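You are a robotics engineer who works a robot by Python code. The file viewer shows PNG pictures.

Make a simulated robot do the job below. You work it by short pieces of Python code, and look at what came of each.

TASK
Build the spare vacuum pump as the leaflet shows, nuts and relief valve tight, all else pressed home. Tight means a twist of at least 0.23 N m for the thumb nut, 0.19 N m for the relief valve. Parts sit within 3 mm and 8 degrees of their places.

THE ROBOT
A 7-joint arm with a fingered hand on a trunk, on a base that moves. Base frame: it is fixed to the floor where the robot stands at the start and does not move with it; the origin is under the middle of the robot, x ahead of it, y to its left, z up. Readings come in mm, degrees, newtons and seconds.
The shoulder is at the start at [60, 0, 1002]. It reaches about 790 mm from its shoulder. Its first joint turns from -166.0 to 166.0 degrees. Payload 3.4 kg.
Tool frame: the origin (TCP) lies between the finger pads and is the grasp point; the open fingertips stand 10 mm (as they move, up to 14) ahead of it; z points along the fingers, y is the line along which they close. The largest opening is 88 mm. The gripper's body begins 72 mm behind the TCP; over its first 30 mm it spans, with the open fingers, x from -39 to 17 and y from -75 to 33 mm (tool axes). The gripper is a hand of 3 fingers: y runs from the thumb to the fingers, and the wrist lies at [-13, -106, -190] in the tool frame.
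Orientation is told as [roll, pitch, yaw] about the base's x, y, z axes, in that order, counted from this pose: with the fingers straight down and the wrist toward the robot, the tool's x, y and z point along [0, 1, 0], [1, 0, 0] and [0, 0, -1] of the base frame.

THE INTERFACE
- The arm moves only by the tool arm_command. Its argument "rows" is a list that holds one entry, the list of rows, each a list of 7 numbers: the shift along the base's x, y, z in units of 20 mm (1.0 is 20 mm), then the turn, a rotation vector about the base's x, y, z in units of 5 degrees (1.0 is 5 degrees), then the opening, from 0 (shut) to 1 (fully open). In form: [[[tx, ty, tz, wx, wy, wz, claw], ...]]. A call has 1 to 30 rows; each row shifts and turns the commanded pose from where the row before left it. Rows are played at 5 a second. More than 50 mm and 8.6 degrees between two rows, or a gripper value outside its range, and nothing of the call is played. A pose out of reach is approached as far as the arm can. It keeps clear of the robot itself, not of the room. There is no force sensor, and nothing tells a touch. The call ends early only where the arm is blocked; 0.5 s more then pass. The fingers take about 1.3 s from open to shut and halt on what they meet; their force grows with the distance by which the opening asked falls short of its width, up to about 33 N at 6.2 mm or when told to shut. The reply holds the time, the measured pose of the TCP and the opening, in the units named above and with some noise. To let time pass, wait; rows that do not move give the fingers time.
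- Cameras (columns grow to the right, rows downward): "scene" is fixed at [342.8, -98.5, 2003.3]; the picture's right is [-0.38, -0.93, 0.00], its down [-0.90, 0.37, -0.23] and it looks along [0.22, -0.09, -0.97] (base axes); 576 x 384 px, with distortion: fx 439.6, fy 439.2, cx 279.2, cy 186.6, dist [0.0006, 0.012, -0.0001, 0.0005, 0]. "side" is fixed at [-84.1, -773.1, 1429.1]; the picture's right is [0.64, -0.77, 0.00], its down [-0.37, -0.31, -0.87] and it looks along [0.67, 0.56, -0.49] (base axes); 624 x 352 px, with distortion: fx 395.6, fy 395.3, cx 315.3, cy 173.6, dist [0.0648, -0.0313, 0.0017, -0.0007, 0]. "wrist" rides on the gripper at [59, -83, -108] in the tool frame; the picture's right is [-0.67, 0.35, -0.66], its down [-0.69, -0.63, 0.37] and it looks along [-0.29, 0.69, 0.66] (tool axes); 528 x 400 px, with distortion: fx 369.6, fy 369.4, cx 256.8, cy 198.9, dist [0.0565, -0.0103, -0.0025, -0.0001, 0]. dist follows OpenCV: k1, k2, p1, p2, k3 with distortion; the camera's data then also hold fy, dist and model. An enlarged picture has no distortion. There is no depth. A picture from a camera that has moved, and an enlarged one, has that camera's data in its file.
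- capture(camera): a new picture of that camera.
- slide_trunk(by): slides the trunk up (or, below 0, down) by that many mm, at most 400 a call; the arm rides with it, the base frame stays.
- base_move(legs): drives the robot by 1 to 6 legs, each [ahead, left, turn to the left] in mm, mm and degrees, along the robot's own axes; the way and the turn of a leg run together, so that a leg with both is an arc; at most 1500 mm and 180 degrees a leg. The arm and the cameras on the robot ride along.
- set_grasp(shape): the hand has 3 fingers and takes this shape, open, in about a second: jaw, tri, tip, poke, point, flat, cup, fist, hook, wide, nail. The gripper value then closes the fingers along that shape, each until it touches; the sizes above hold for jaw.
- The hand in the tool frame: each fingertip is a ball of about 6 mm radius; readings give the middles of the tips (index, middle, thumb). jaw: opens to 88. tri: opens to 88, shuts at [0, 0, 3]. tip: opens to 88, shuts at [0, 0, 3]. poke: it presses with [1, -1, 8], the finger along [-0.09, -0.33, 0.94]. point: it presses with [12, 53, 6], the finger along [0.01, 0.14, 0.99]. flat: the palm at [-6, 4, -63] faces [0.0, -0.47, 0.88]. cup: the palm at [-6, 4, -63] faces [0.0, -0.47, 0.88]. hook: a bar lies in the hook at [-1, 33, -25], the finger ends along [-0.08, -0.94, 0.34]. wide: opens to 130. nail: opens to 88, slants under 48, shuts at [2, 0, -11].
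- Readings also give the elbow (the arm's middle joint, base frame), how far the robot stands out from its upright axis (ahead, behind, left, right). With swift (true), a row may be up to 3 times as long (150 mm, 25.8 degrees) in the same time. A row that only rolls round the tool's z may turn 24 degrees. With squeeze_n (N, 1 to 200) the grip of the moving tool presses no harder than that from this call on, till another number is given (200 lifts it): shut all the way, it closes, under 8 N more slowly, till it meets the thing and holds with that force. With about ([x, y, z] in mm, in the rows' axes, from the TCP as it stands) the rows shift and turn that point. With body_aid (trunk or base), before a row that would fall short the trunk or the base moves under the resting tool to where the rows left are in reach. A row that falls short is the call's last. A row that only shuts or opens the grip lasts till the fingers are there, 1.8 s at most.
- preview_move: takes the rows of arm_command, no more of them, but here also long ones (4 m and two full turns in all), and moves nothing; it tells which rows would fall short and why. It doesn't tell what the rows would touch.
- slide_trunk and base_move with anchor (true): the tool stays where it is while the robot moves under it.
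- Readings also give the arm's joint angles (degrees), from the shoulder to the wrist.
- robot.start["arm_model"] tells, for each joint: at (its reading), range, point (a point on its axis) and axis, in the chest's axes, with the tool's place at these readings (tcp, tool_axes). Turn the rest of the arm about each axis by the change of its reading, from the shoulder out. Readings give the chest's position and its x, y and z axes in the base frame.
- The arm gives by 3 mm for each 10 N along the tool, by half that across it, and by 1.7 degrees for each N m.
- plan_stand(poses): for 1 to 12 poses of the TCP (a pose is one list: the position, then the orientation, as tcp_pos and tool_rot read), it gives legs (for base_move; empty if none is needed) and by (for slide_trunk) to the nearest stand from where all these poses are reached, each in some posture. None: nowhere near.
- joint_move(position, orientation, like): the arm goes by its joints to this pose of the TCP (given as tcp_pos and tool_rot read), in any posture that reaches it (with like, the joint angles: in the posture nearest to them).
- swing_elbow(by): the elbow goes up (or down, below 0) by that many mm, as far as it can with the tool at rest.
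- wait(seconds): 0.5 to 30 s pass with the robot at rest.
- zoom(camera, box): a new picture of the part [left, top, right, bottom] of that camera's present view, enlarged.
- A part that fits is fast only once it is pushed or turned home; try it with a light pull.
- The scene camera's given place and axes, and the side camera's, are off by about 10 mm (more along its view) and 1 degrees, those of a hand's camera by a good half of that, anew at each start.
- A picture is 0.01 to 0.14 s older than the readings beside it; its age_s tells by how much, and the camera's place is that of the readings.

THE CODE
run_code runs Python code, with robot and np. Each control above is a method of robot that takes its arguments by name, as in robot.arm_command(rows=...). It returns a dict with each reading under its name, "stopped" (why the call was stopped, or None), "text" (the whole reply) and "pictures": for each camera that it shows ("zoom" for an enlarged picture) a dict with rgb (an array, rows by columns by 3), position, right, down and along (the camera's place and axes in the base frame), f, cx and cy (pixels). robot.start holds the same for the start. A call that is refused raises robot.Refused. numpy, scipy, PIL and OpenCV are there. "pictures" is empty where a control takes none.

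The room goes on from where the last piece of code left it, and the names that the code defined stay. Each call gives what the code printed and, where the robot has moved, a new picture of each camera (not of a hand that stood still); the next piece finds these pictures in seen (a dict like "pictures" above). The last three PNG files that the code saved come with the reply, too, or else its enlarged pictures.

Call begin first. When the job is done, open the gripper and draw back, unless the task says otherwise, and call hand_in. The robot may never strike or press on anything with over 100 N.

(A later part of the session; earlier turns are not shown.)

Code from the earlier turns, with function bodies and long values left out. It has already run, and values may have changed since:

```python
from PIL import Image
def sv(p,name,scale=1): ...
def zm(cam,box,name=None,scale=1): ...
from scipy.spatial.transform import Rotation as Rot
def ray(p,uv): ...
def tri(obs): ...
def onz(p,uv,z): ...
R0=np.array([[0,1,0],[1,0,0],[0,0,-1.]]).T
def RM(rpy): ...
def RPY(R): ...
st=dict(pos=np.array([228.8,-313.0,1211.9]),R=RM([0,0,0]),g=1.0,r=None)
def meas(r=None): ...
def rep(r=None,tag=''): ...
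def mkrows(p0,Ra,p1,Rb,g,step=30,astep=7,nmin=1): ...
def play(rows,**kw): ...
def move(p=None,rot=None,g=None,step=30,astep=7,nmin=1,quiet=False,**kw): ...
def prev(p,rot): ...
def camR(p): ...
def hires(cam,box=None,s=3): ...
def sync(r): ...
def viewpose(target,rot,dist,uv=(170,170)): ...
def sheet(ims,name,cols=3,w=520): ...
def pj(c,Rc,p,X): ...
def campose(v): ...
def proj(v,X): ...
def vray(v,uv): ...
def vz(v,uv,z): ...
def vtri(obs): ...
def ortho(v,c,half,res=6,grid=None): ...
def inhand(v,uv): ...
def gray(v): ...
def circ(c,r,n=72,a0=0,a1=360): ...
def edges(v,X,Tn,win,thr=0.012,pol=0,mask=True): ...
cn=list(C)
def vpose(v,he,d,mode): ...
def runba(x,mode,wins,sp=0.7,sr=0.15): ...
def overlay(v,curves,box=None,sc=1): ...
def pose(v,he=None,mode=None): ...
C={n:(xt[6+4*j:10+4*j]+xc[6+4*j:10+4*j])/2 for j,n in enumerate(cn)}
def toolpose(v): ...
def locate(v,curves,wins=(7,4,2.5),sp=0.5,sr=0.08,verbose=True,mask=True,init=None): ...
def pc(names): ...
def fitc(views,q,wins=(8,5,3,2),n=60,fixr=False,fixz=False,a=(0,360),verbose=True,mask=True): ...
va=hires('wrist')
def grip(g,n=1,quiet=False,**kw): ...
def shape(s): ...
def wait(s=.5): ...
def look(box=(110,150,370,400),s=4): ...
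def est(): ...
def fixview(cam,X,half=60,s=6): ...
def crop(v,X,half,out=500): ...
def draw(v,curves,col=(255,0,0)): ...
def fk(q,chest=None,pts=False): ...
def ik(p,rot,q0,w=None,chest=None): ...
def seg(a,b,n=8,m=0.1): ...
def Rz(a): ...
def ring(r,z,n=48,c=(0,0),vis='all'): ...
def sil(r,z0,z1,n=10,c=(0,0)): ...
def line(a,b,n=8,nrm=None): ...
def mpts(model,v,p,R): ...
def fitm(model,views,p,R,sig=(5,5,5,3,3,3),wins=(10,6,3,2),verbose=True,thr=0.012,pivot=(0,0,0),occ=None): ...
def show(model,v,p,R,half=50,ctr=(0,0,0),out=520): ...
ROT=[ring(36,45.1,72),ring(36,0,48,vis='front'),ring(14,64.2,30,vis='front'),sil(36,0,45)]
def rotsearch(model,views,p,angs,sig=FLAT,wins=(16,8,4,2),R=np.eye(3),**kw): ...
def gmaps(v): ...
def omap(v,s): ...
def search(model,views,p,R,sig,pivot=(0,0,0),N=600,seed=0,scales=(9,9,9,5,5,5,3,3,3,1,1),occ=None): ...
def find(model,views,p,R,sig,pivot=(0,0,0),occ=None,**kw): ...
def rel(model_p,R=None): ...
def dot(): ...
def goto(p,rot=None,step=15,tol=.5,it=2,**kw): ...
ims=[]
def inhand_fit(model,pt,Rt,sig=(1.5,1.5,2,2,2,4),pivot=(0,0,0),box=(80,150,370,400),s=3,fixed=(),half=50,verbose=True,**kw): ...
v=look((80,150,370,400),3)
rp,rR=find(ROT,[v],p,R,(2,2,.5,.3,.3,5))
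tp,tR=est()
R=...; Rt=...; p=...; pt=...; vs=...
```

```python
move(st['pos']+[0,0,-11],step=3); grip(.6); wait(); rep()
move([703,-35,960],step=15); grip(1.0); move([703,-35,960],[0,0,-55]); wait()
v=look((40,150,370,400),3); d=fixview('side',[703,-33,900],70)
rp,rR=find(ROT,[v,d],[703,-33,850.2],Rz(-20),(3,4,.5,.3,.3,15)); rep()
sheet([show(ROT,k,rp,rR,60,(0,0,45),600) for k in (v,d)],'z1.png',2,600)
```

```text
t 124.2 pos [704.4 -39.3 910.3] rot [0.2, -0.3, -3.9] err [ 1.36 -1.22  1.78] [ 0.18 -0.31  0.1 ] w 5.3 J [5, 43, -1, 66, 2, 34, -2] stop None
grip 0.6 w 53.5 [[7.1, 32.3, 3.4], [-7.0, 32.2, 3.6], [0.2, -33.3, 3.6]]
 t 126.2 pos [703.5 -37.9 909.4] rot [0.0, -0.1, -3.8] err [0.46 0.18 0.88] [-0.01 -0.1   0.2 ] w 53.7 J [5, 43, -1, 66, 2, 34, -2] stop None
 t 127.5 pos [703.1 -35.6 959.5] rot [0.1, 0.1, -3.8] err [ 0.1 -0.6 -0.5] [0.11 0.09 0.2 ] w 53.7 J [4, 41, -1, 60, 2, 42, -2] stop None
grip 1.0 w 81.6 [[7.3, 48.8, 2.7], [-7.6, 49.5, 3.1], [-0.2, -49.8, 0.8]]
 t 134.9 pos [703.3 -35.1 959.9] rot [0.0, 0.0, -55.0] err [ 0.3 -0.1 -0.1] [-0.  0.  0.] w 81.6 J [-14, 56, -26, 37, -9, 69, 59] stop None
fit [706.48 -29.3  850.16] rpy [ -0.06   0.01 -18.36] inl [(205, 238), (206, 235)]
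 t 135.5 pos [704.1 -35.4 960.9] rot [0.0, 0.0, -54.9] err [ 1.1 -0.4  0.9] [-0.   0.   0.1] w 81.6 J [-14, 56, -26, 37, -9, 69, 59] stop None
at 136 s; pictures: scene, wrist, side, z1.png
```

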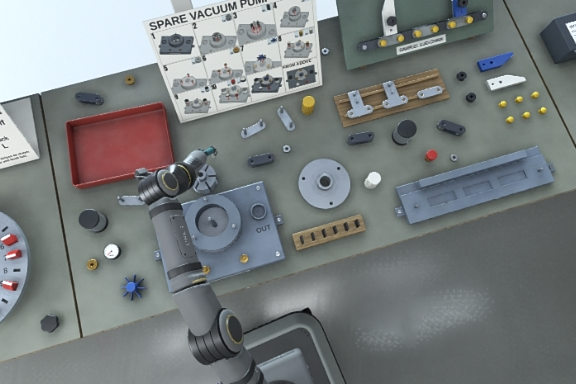

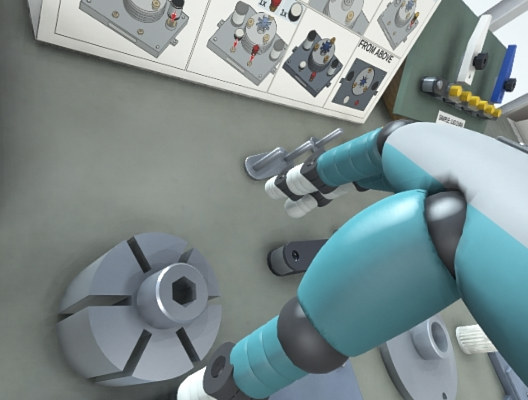

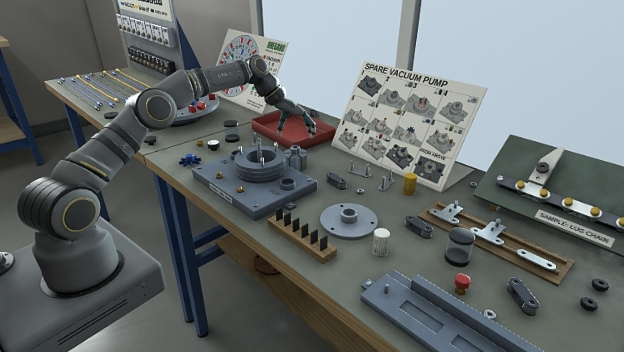

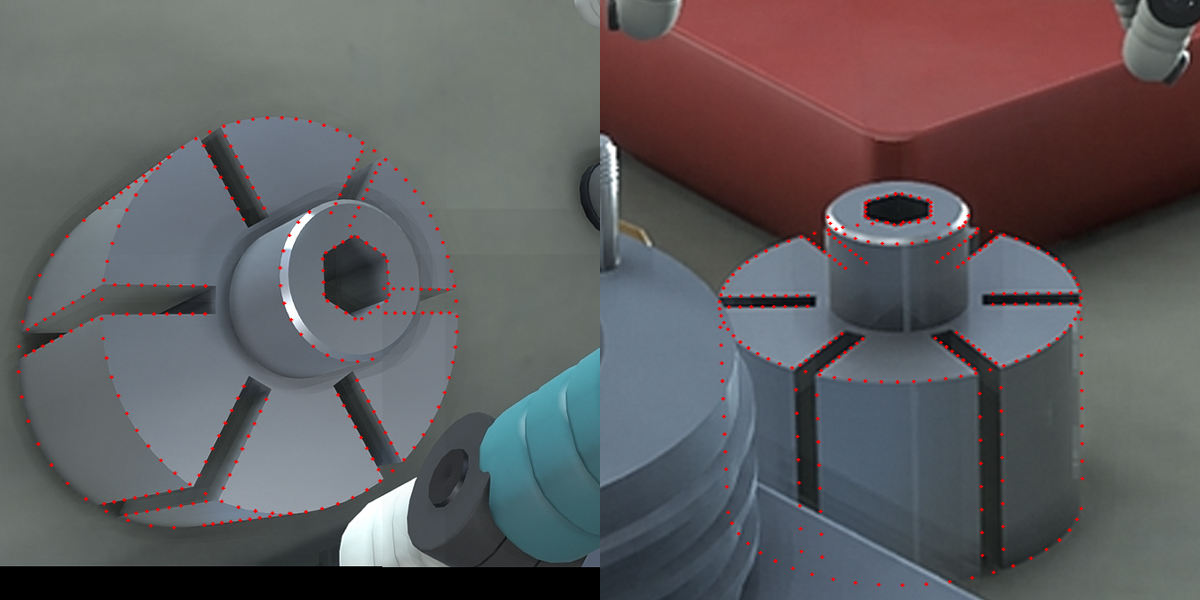

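```python
goto([706.5,-29.3,935],[0,0,-48.4]); goto([706.5,-29.3,881],step=10)
tp,tR=est(); pt,Rt=tR.T@(rp-tp),tR.T@rR
grip(0,squeeze_n=25); wait(); print(st['r']['fingertips']); rep()
pt,Rt,p,R,vs=inhand_fit(ROT,pt,Rt,pivot=(0,0,28))
for k in range(2):
    move(st['pos']+[0,0,6],step=3,quiet=True); wait(); rep(); print(st['r']['fingertips'])
    pt,Rt,p,R,vs=inhand_fit(ROT,pt,Rt,pivot=(0,0,28))
sheet([show(ROT,k,p,R,60,(0,0,45),600) for k in vs+[fixview('side',p+[0,0,45],70)]],'z1.png',2,600)
```

```text
goto [706.5 -29.3 935. ] at [706.04 -28.77 934.1 ] [ -0.09   0.03 -48.58] cmd [705.66 -28.96 933.81] w 81.6 J [-15, 54, -25, 47, -10, 59, 56]
goto [706.5 -29.3 881. ] at [706.84 -29.61 881.04] [ -0.06   0.01 -48.62] cmd [707.12 -28.34 880.8 ] w 81.6 J [-16, 56, -26, 52, -10, 52, 59]
grip 0 w 75.1 [[6.7, 47.7, 2.6], [-6.5, 39.6, 3.1], [-0.3, -45.3, 1.9]]
[[6.3, 38.6, 5.2], [-7.3, 38.0, 2.9], [-0.1, -39.5, 3.2]]
 t 149.5 pos [706.5 -29.4 882.7] rot [-0.1, 0.1, -48.5] err [-0.62 -1.06  1.9 ] [ 0.01  0.14 -0.1 ] w 71.8 J [-16, 56, -26, 52, -10, 52, 59] stop None
fit [706.7  -29.24 850.57] rpy [ -0.02  -0.03 -18.26] inl [(136, 150)]
  pivot in tool [ 0.13 -0.35  3.5 ] rel rot [-0.05 -0.12 30.36] tool [706.83 -29.58 882.07] w 71.8
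 t 150.8 pos [708.2 -29.6 883.6] rot [-0.2, 0.1, -48.5] err [ 1.08 -1.26 -3.2 ] [-0.06  0.22 -0.1 ] w 71.1 J [-16, 56, -26, 52, -10, 52, 59] stop None
[[7.9, 38.3, 4.4], [-7.3, 38.0, 2.9], [-0.1, -39.5, 3.2]]
fit [707.63 -29.72 851.2 ] rpy [ -0.7    0.5  -18.18] inl [(128, 142)]
  pivot in tool [ 0.2  -0.53  3.97] rel rot [-0.65  0.3  30.46] tool [708.18 -30.   883.16] w 71.1
 t 152.2 pos [709.4 -29.4 892.7] rot [-0.2, 0.1, -48.5] err [ 2.28 -1.06 -0.1 ] [-0.06  0.22 -0.1 ] w 71.2 J [-16, 56, -26, 51, -10, 54, 58] stop None
[[7.9, 39.1, 4.8], [-7.3, 38.0, 2.9], [-1.2, -38.6, 2.7]]
fit [707.14 -30.35 860.76] rpy [ -1.64   1.32 -17.3 ] inl [(144, 160)]
  pivot in tool [-0.51 -0.47  4.1 ] rel rot [-1.54  1.12 31.35] tool [708.7  -29.79 892.85] w 71.2
at 152 s; pictures: scene, wrist, side, z1.png
```

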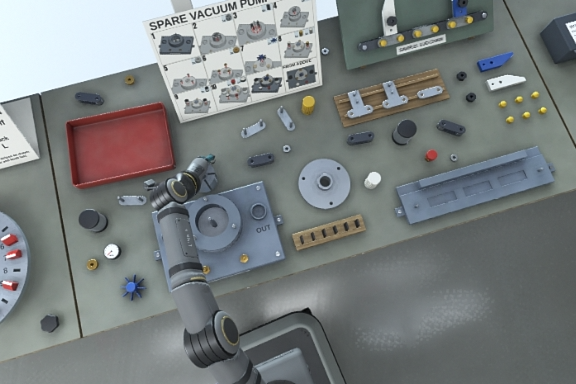

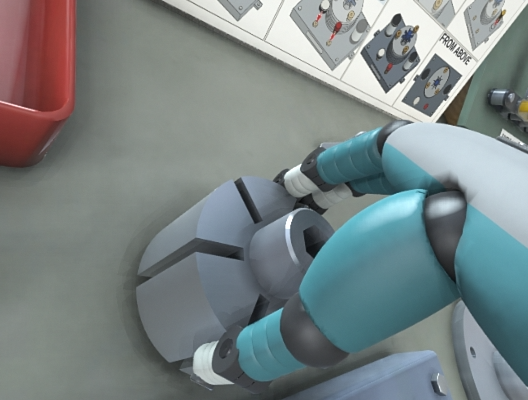

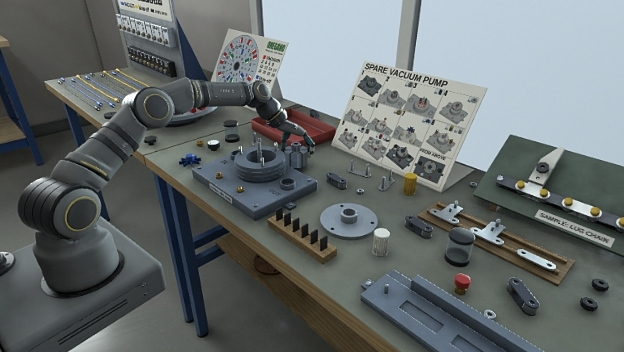

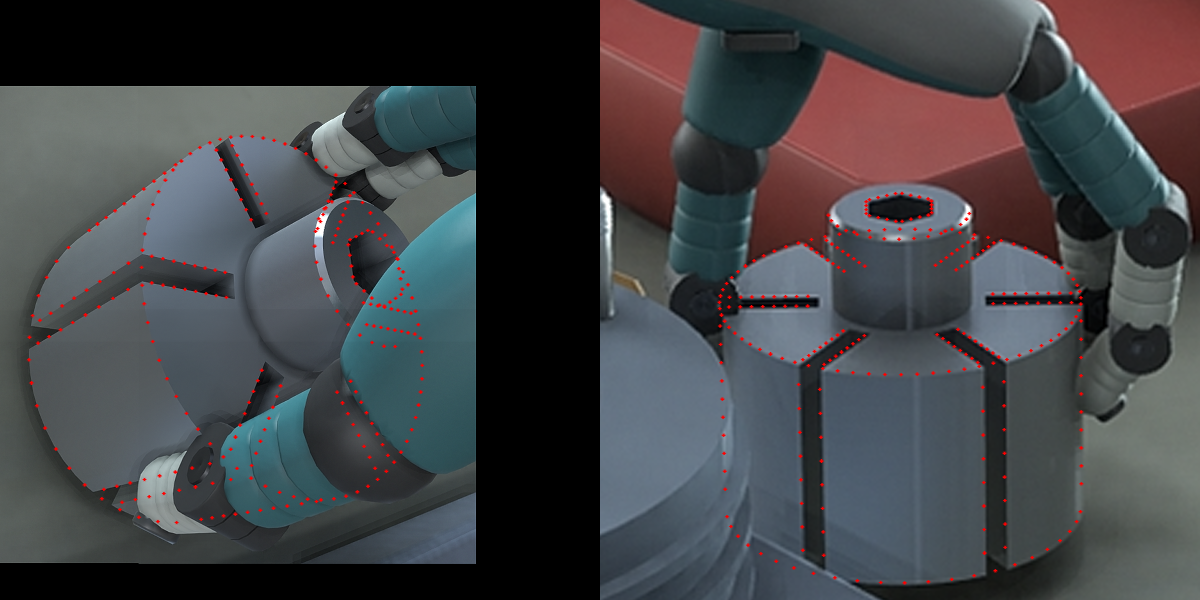

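```python
wait(2); pt2,Rt2,p,R,vs=inhand_fit(ROT,pt,Rt,pivot=(0,0,28))
drift=np.linalg.norm(pt2-pt); print(drift); pt,Rt=pt2,Rt2
if drift<1.2:
    move(st['pos']+[0,0,135],step=15); 
    move([575,-15,st['pos'][2]],[0,0,-37],step=15,astep=3); wait()
    pt,Rt,p,R,vs=inhand_fit(ROT,pt,Rt,pivot=(0,0,28),fixed=['side'],half=80,box=(20,150,370,400),loc=pc(cn))
    sheet([show(ROT,k,p,R,80,(0,0,25),700) for k in vs],'z1.png',2,700)
```

```text
fit [707.64 -29.85 860.6 ] rpy [ -1.29   1.1  -18.02] inl [(139, 151)]
  pivot in tool [ 0.02 -0.5   4.11] rel rot [-1.18  0.9  30.63] tool [708.68 -29.81 892.7 ] w 70.9
0.7355874063047495
 t 156.4 pos [ 709.   -29.7 1014.9] rot [-0.1, 0.1, -48.5] err [  1.88  -1.36 -12.9 ] [ 0.01  0.14 -0.1 ] w 70.9 J [-8, 63, -24, 14, -7, 80, 49] stop None
 t 158.9 pos [ 574.4  -15.3 1015.3] rot [0.0, 0.0, -37.2] err [ -0.6  -0.3 -12.5] [ 0.  -0.  -0.2] w 70.8 J [-33, 13, -31, 94, -22, 48, 52] stop None
locate [ 0.34  0.63 -1.26  0.03  0.01 -0.01] inl 88 / 98
fit [572.84 -16.56 982.35] rpy [-2.    1.75 -5.94] inl [(132, 147), (219, 242)]
  pivot in tool [-0.47 -0.36  4.76] rel rot [-2.08  1.62 31.28] tool [ 574.37  -15.53 1015.09] w 70.8
at 159 s; pictures: scene, wrist, side, z1.png
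```

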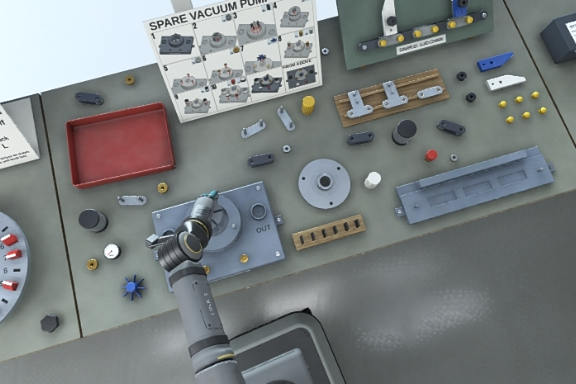

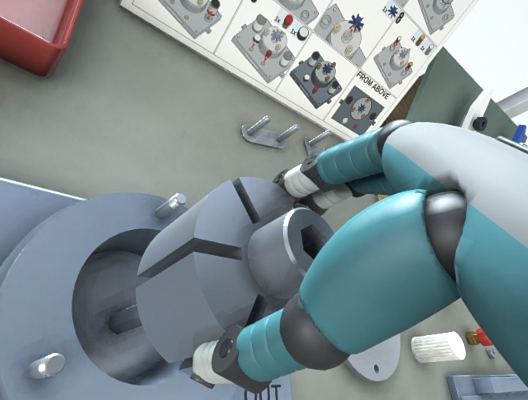

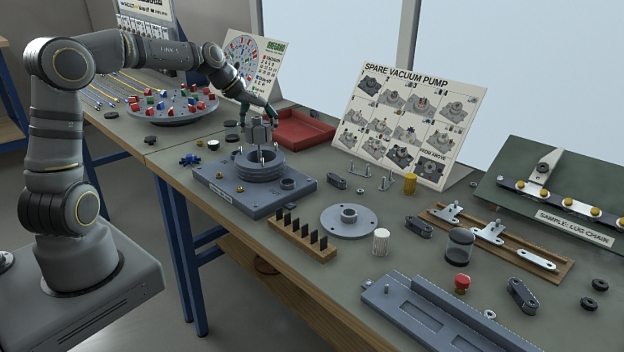

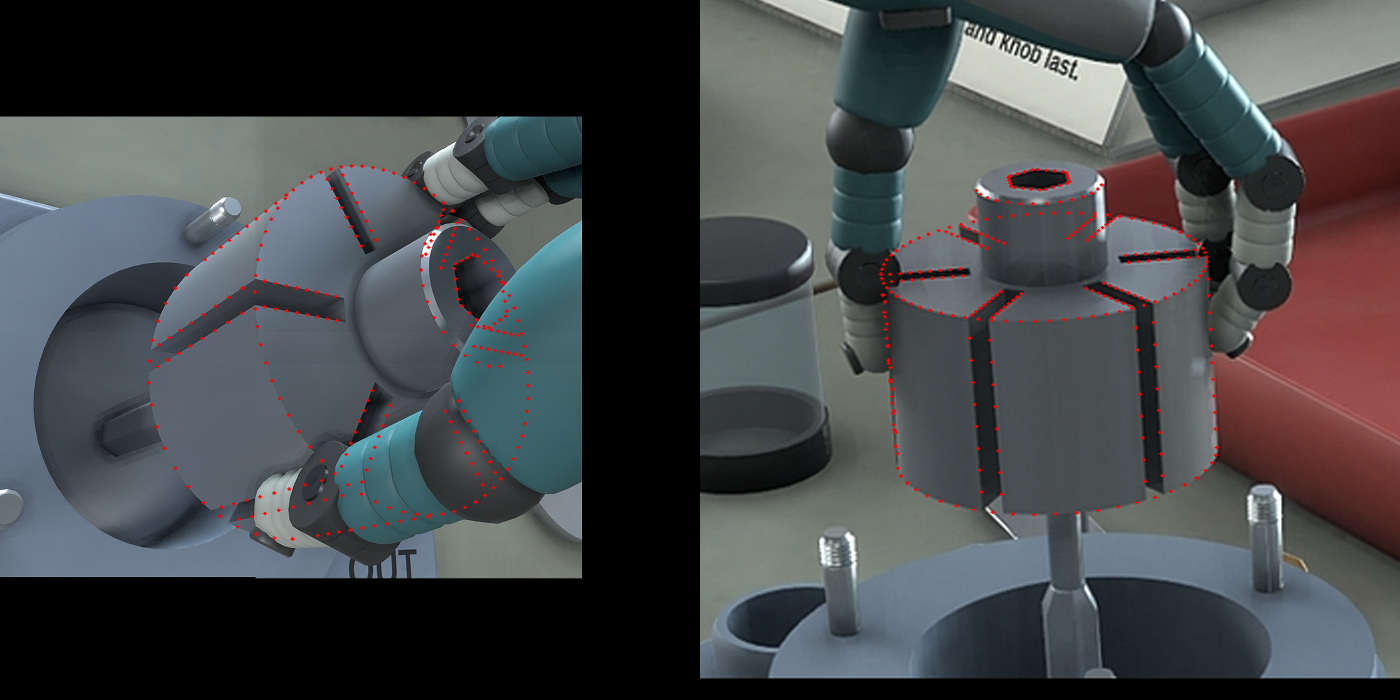

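```python
st['pos'][2]-=12.5
_play=play
def play(rows,**kw):
    r=_play(rows,**kw); p,R=meas(r)
    if 'short' in r['text'] or np.linalg.norm(p-st['pos'])>9:
        print('OFF/SHORT',st['pos'],r['text'][:400])
        if 'short' in r['text']: st['pos'],st['R']=p,R; raise RuntimeError('short')
    return r
def correct(p,R,pT,RT,step=8,astep=3,w=.6,gain=1.):
    """move the hand so that a held thing at (p,R) goes to (pT,RT)"""
    dR=Rot.from_rotvec(gain*Rot.from_matrix(RT@R.T).as_rotvec()).as_matrix()
    move(np.array(pT,float)+dR@(st['pos']-p),dR@st['R'],step=step,astep=astep,quiet=True); wait(w)
CEN=np.array([574.8,-14.7]); print(C['outer'],C['sh'],np.mean([C[k][:3] for k in ('sb','sl','sr')],0))
def rfit():
    global pt,Rt,p,R,vs
    pt,Rt,p,R,vs=inhand_fit(ROT,pt,Rt,sig=(1,1,1,1.5,1.5,2),pivot=(0,0,28),fixed=['side'],half=80,box=(20,150,370,400),loc=pc(cn)); rep()
for z in (977,975):
    correct(p,R,[*CEN,z],Rz(-6)); rfit()
sheet([show(ROT,k,p,R,80,(0,0,25),600) for k in vs],'z1.png',2,600)
```

```text
[574.71 -14.73 928.18  70.12] [575.08 -14.5  971.67   3.34] [574.79 -14.72 953.69]
locate [ 0.52  0.42  0.02  0.06 -0.05  0.02] inl 87 / 96
fit [574.9  -14.51 976.81] rpy [ 0.77  0.19 -6.68] inl [(130, 152), (230, 255)]
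  pivot in tool [-0.14 -0.44  5.14] rel rot [-1.34  1.64 30.49] tool [ 575.23  -15.24 1009.97] w 70.7
 t 160.6 pos [ 574.8  -15.6 1009.2] rot [2.5, -0.2, -37.1] err [-1.04 -1.42 -0.84] [0.07 0.29 0.  ] w 70.7 J [-32, 12, -32, 96, -22, 45, 53] stop None
locate [ 0.    0.23  0.24  0.02 -0.   -0.03] inl 86 / 98
fit [574.63 -14.15 974.55] rpy [ 0.01 -0.03 -6.2 ] inl [(131, 153), (219, 252)]
  pivot in tool [-0.23 -0.51  5.11] rel rot [-1.44  1.75 30.48] tool [ 574.98  -14.4  1007.69] w 70.7
 t 161.7 pos [ 575.5  -14.6 1007.1] rot [2.1, -0.8, -36.6] err [-0.17 -0.7  -1.12] [ 0.18  0.15 -0.18] w 70.7 J [-33, 12, -32, 97, -23, 44, 53] stop None
at 162 s; pictures: scene, wrist, side, z1.png
```

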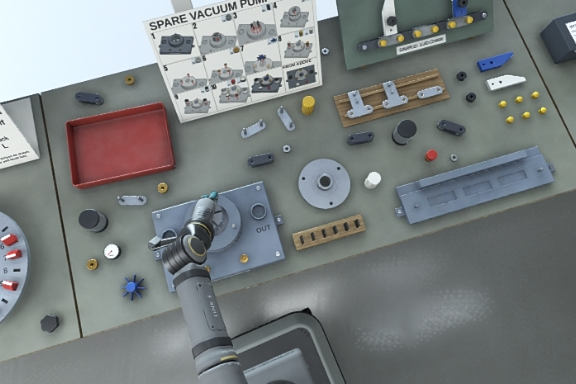

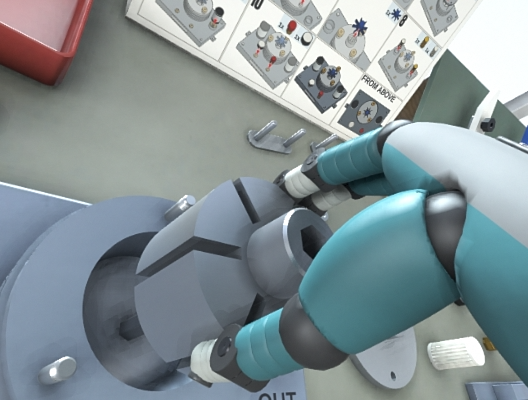

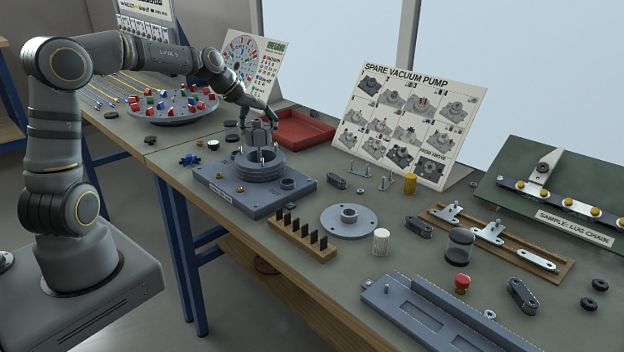

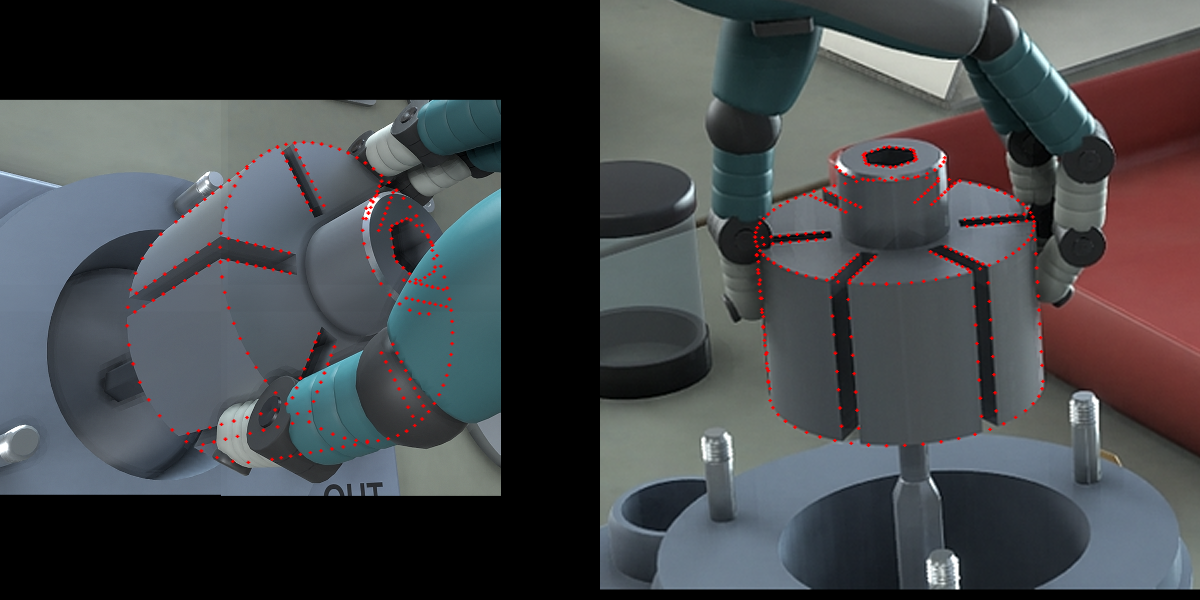

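```python
for z in (964,948,936,922):
    correct(p,R,[*CEN,z],Rz(-6),step=4); rfit()
    if abs(p[2]-z)>2: print('held up'); break
sheet([show(ROT,k,p,R,80,(0,0,25),700) for k in vs],'z1.png',2,700)
```

```text
locate [-0.87 -0.21  0.08  0.    0.07 -0.02] inl 84 / 91
fit [573.79 -16.19 963.83] rpy [-0.44  0.43 -4.94] inl [(130, 154), (223, 249)]
  pivot in tool [-0.82 -0.44  5.29] rel rot [-1.81  2.11 31.21] tool [574.68 -15.71 997.16] w 70.9
 t 163.4 pos [575.8 -15.3 997.3] rot [2.1, -0.9, -36.1] err [-0.06 -0.86 -0.36] [0.12 0.03 0.12] w 70.9 J [-33, 12, -32, 98, -23, 42, 53] stop None
locate [ 0.33  0.42 -0.    0.03 -0.03 -0.02] inl 85 / 99
fit [575.31 -15.04 947.65] rpy [-0.23 -0.06 -5.72] inl [(134, 155), (226, 249)]
  pivot in tool [-0.87 -0.49  5.25] rel rot [-1.94  2.25 31.31] tool [575.97 -14.67 980.95] w 70.9
 t 165.1 pos [575.3 -16.  980.6] rot [2.6, -1.1, -37.0] err [-1.32 -2.78 -1.26] [0.01 0.04 0.29] w 70.9 J [-33, 13, -32, 100, -24, 40, 57] stop None
locate [ 0.14  0.66  0.28  0.03  0.04 -0.02] inl 89 / 98
fit [574.55 -14.96 936.05] rpy [-0.06 -0.15 -6.22] inl [(136, 148), (235, 260)]
  pivot in tool [-0.85 -0.48  5.34] rel rot [-1.74  2.13 31.31] tool [575.15 -14.69 969.45] w 70.9
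 t 166.7 pos [575.3 -15.4 968.6] rot [2.6, -1.1, -37.5] err [-0.84 -2.37 -1.63] [-0.22  0.01  0.07] w 70.9 J [-34, 14, -32, 102, -25, 38, 59] stop None
locate [-0.21  0.1   0.33 -0.1  -0.07 -0.03] inl 76 / 85
fit [574.66 -14.61 921.76] rpy [-0.75  0.42 -6.33] inl [(118, 148), (220, 245)]
  pivot in tool [-1.11 -0.27  5.56] rel rot [-2.7   2.41 31.21] tool [575.58 -13.73 955.39] w 70.9
 t 169.2 pos [576.5 -14.4 954.4] rot [2.6, -0.6, -37.5] err [ 0.03 -1.59 -1.78] [ 0.01  0.27 -0.15] w 70.9 J [-33, 15, -32, 103, -25, 36, 59] stop None
at 169 s; pictures: scene, wrist, side, z1.png
```

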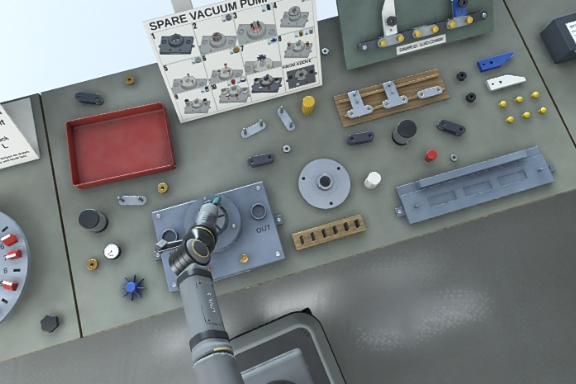

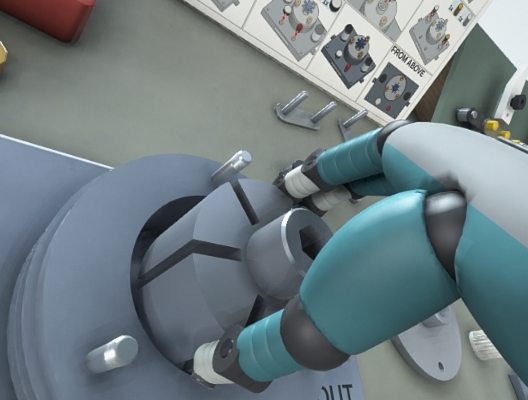

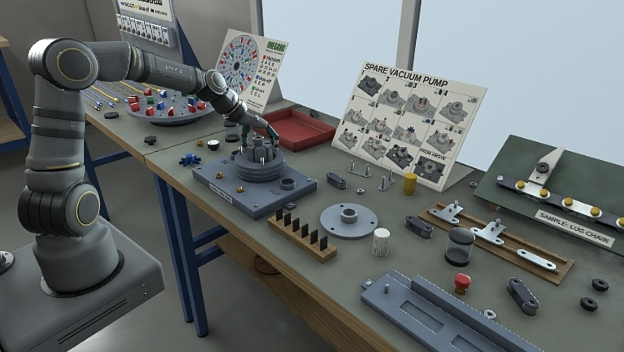

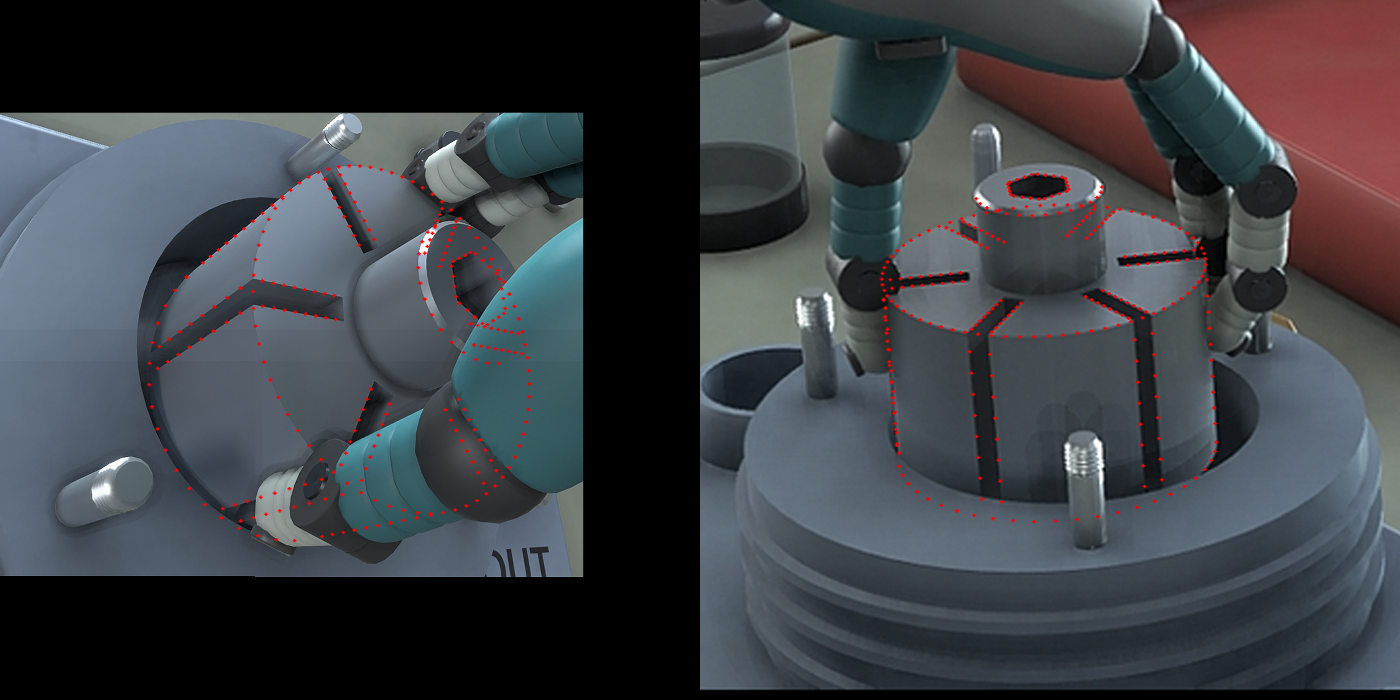

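```python
correct(p,R,[*CEN,907.5],Rz(-6),step=4); rfit()
for f in (10,6,3):
    grip(0,squeeze_n=f); wait(1.5)
    d=fixview('side',[*CEN,945],70); print(f,st['r']['grip_width'],st['r']['tcp_pos'])
    p,R=find([ROT[0],ROT[2]]+[m for i,m in enumerate(ROT[4:]) if i%5 in (0,2,4)],[d],p,R,(.3,.3,10,.3,.3,1))
sheet([show(ROT,k,p,R,80,(0,0,45),700) for k in (look((80,150,370,400),3),d)],'z1.png',2,700)
```

```text
locate [ 0.43  0.18  0.08 -0.02  0.03 -0.01] inl 63 / 71
fit [574.79 -14.38 906.95] rpy [ 0.35 -0.42 -6.02] inl [(115, 136), (191, 216)]
  pivot in tool [-0.94 -0.29  5.91] rel rot [-2.41  2.26 30.98] tool [575.05 -14.23 940.94] w 70.9
 t 171.0 pos [575.4 -14.7 940.6] rot [3.8, -0.9, -37.0] err [-0.9  -1.39 -1.35] [ 0.08 -0.2   0.03] w 70.9 J [-33, 16, -32, 105, -25, 32, 60] stop None
grip 0 w 69.6 [[5.9, 37.9, 5.1], [-6.4, 34.0, 4.2], [-1.4, -35.3, 3.7]]
10 28.0 [573.9, -14.0, 942.2]
fit [575.06 -14.64 882.22] rpy [ 0.14 -0.14 -6.12] inl [(156, 181)]
grip 0 w 21.4 [[6.5, 17.1, 2.9], [-7.3, 17.9, 3.0], [0.2, -15.9, 2.6]]
6 22.1 [574.0, -13.9, 942.1]
fit [574.98 -14.68 882.25] rpy [ 0.13 -0.07 -6.05] inl [(149, 173)]
grip 0 w 22.0 [[6.5, 17.1, 2.9], [-7.8, 17.9, 2.8], [-0.3, -16.2, 3.1]]
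3 21.9 [574.3, -14.2, 942.1]
fit [574.89 -14.66 882.22] rpy [ 0.11  0.01 -5.92] inl [(146, 173)]
at 179 s; pictures: scene, wrist, side, z1.png
```

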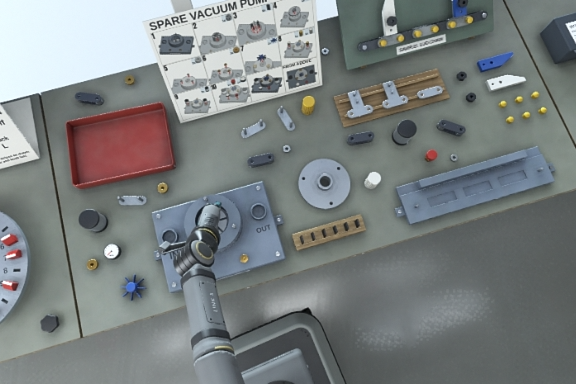

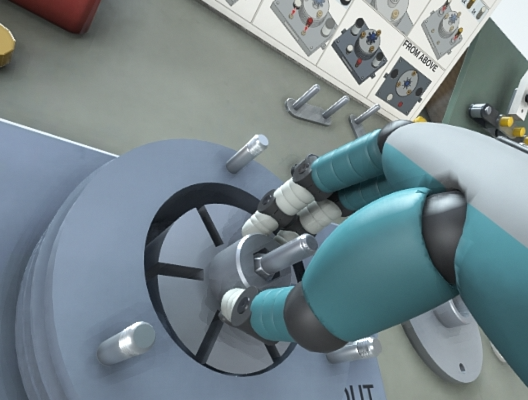

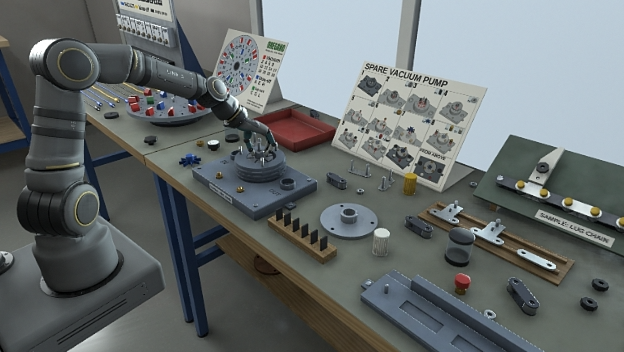

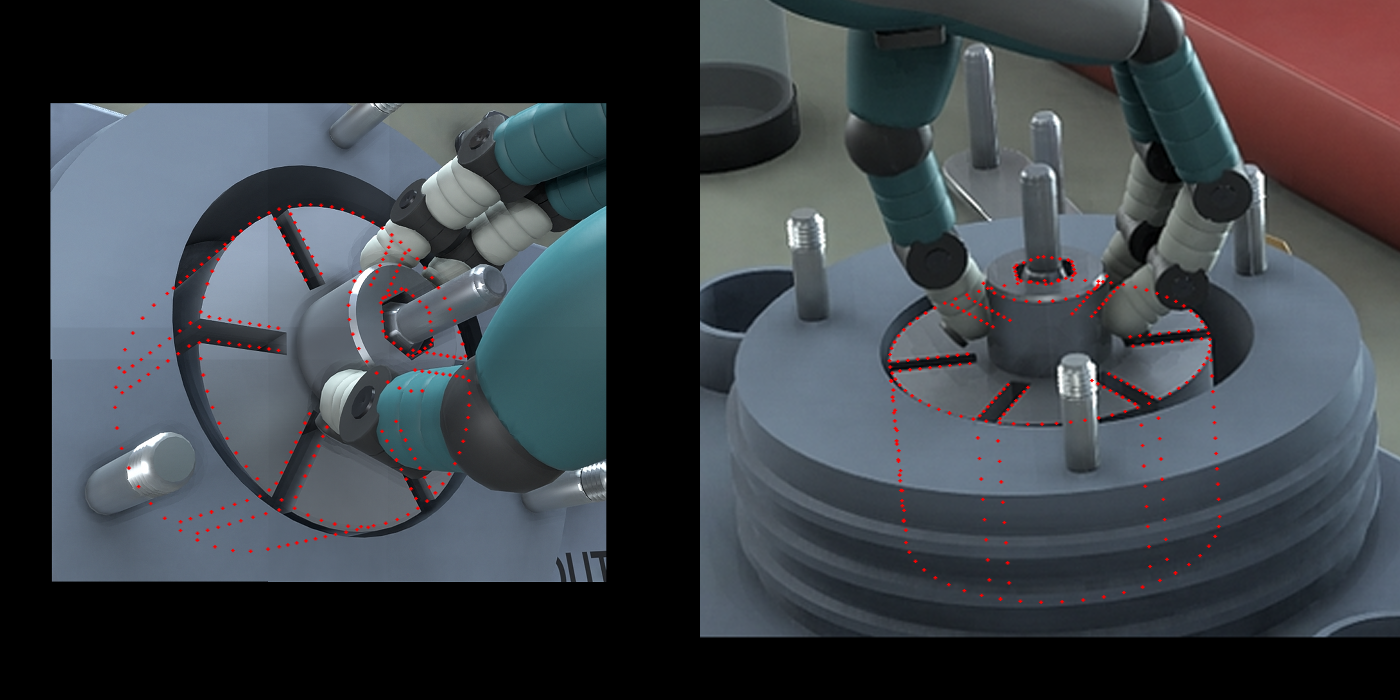

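```python
grip(.45,squeeze_n=200); move([575,-14.7,943],[0,0,-36],quiet=True); wait()
for z in (940,938,936,934,932):
    move([575,-14.7,z],quiet=True); wait(.6); rep(); print(st['r']['fingertips'])
move([575,-14.7,990],step=15); move([520,0,1020],[0,0,-30],step=20); wait()
v=hires('wrist',[0,60,330,400],3); locate(v,pc(cn)); d=fixview('side',[*CEN,945],70)
RTOP=[ROT[0],ROT[2]]+[m for i,m in enumerate(ROT[4:]) if i%5 in (0,2,4)]
rp,rR=find(RTOP,[v,d],p,R,(.5,.5,1,.3,.3,2))
sv(show(RTOP,v,rp,rR,80,(0,0,45),800),'z1.png')
```

```text
grip 0.45 w 36.8 [[6.8, 24.9, 2.2], [-8.6, 26.5, 3.0], [-0.5, -26.1, 3.1]]
 t 182.7 pos [573.9 -16.2 939.7] rot [0.1, 0.0, -36.1] err [-1.1 -1.5 -0.3] [ 0.08 -0.06 -0.1 ] w 36.8 J [-32, 17, -31, 103, -25, 36, 58] stop None
[[6.8, 24.9, 2.2], [-8.6, 26.5, 3.0], [-0.5, -26.1, 3.1]]
 t 184.1 pos [573.6 -16.  938.3] rot [0.1, 0.0, -36.1] err [-1.4 -1.3  0.3] [ 0.08 -0.06 -0.1 ] w 36.8 J [-32, 18, -31, 103, -25, 35, 58] stop None
[[6.8, 24.9, 2.2], [-8.6, 26.5, 3.0], [-0.5, -26.1, 3.1]]
 t 185.5 pos [573.2 -15.8 937.3] rot [0.1, -0.1, -36.1] err [-1.8 -1.1  1.3] [ 0.02 -0.14 -0.1 ] w 39.0 J [-32, 18, -32, 103, -25, 35, 58] stop None
[[6.6, 26.7, 3.4], [-6.2, 25.6, 3.3], [0.9, -25.4, 2.9]]
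 t 186.9 pos [574.1 -15.6 937.2] rot [0.2, -0.3, -36.0] err [-0.9 -0.9  3.2] [-0.01 -0.36  0.  ] w 39.8 J [-32, 18, -31, 103, -25, 35, 58] stop None
[[6.6, 26.7, 3.4], [-7.2, 24.5, 2.8], [0.7, -27.1, 3.4]]
 t 188.3 pos [573.9 -15.3 937.2] rot [0.2, -0.3, -36.1] err [-1.1 -0.6  5.2] [-0.01 -0.36 -0.1 ] w 39.8 J [-32, 18, -32, 103, -25, 35, 58] stop None
[[8.0, 25.8, 3.0], [-6.4, 26.6, 2.4], [0.7, -25.9, 2.2]]
 t 189.7 pos [574.3 -14.8 990.6] rot [0.1, 0.1, -36.0] err [-0.7 -0.1  0.6] [ 0.14  0.02 -0.  ] w 39.8 J [-32, 14, -30, 97, -23, 44, 53] stop None
 t 191.0 pos [ 519.2   -1.2 1020.4] rot [0.1, 0.0, -30.2] err [-0.8 -1.2  0.4] [ 0.09 -0.05 -0.2 ] w 39.8 J [-36, -2, -28, 108, -32, 47, 54] stop None
locate [-0.29  0.62 -0.81 -0.    0.06  0.07] inl 234 / 259
fit [574.98 -14.77 882.22] rpy [-0.09 -0.15 -6.01] inl [(181, 188), (162, 181)]
at 192 s; pictures: scene, wrist, side, z1.png
```

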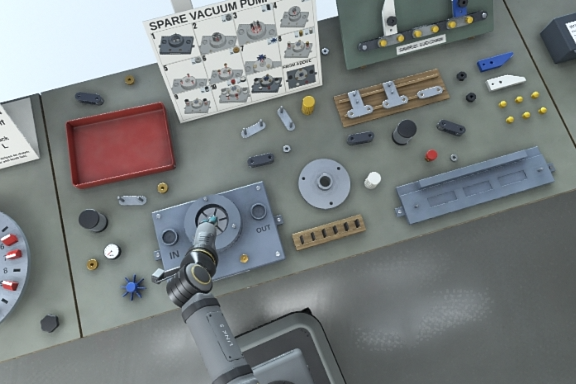

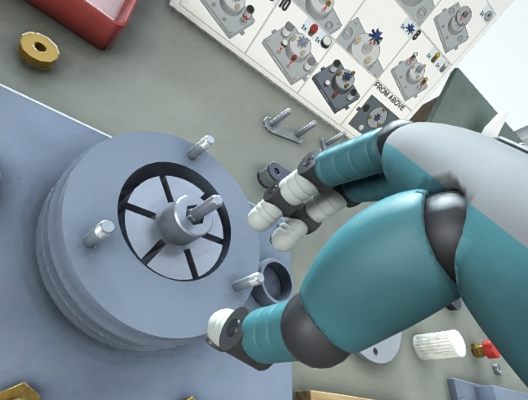

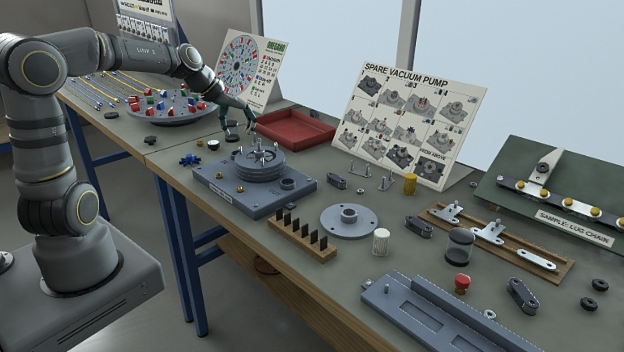

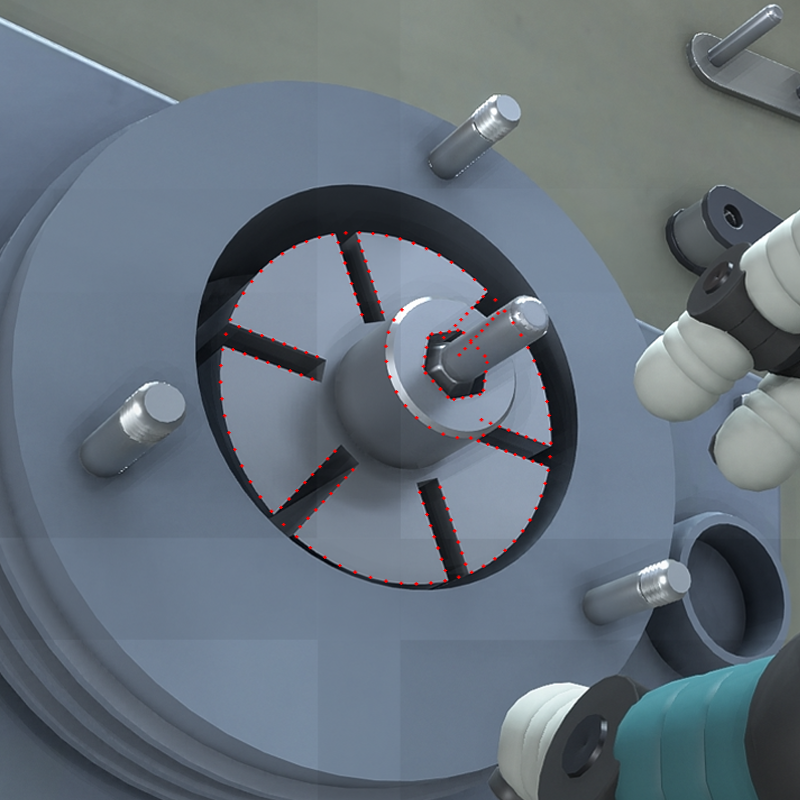

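```python
grip(.16)
print(prev([455,-230,980],[0,0,-96]))
move([500,-120,1020],[0,0,-60]); move([455,-215,960],[0,0,-96],step=20); wait()
vb=hires('wrist',[0,60,330,400],3); hs2=fixview('scene',[450,-310,880],130,5); hd2=fixview('side',[450,-310,880],130,5)
sv(vb,'z1.png')
sheet([ortho(k,[450,-310,899],100,4,10) for k in (va,hs2)],'z2.png',2,800)
```

```text
grip 0.16 w 14.2 [[6.7, 12.5, 3.4], [-6.4, 13.0, 3.8], [0.3, -13.5, 2.7]]
every row is in reach
fingertips at the last pose, as now bent (base frame): [[459.0, -243.0, 976.0], [445.0, -243.0, 976.0], [455.0, -218.0, 977.0]]
 t 194.6 pos [ 497.8 -120.7 1019.8] rot [-0.1, 0.0, -60.1] err [-2.2 -0.7 -0.2] [-0.05  0.09 -0.1 ] w 15.2 J [-27, 1, -34, 106, -35, 55, 70] stop None
 t 196.6 pos [ 455.5 -216.4  958.3] rot [0.1, 0.2, -95.7] err [ 0.5 -1.4 -1.7] [ 0.19 -0.12  0.3 ] w 15.2 J [-19, 14, -40, 104, -31, 59, 91] stop None
at 197 s; pictures: scene, wrist, side, z1.png, z2.png
```

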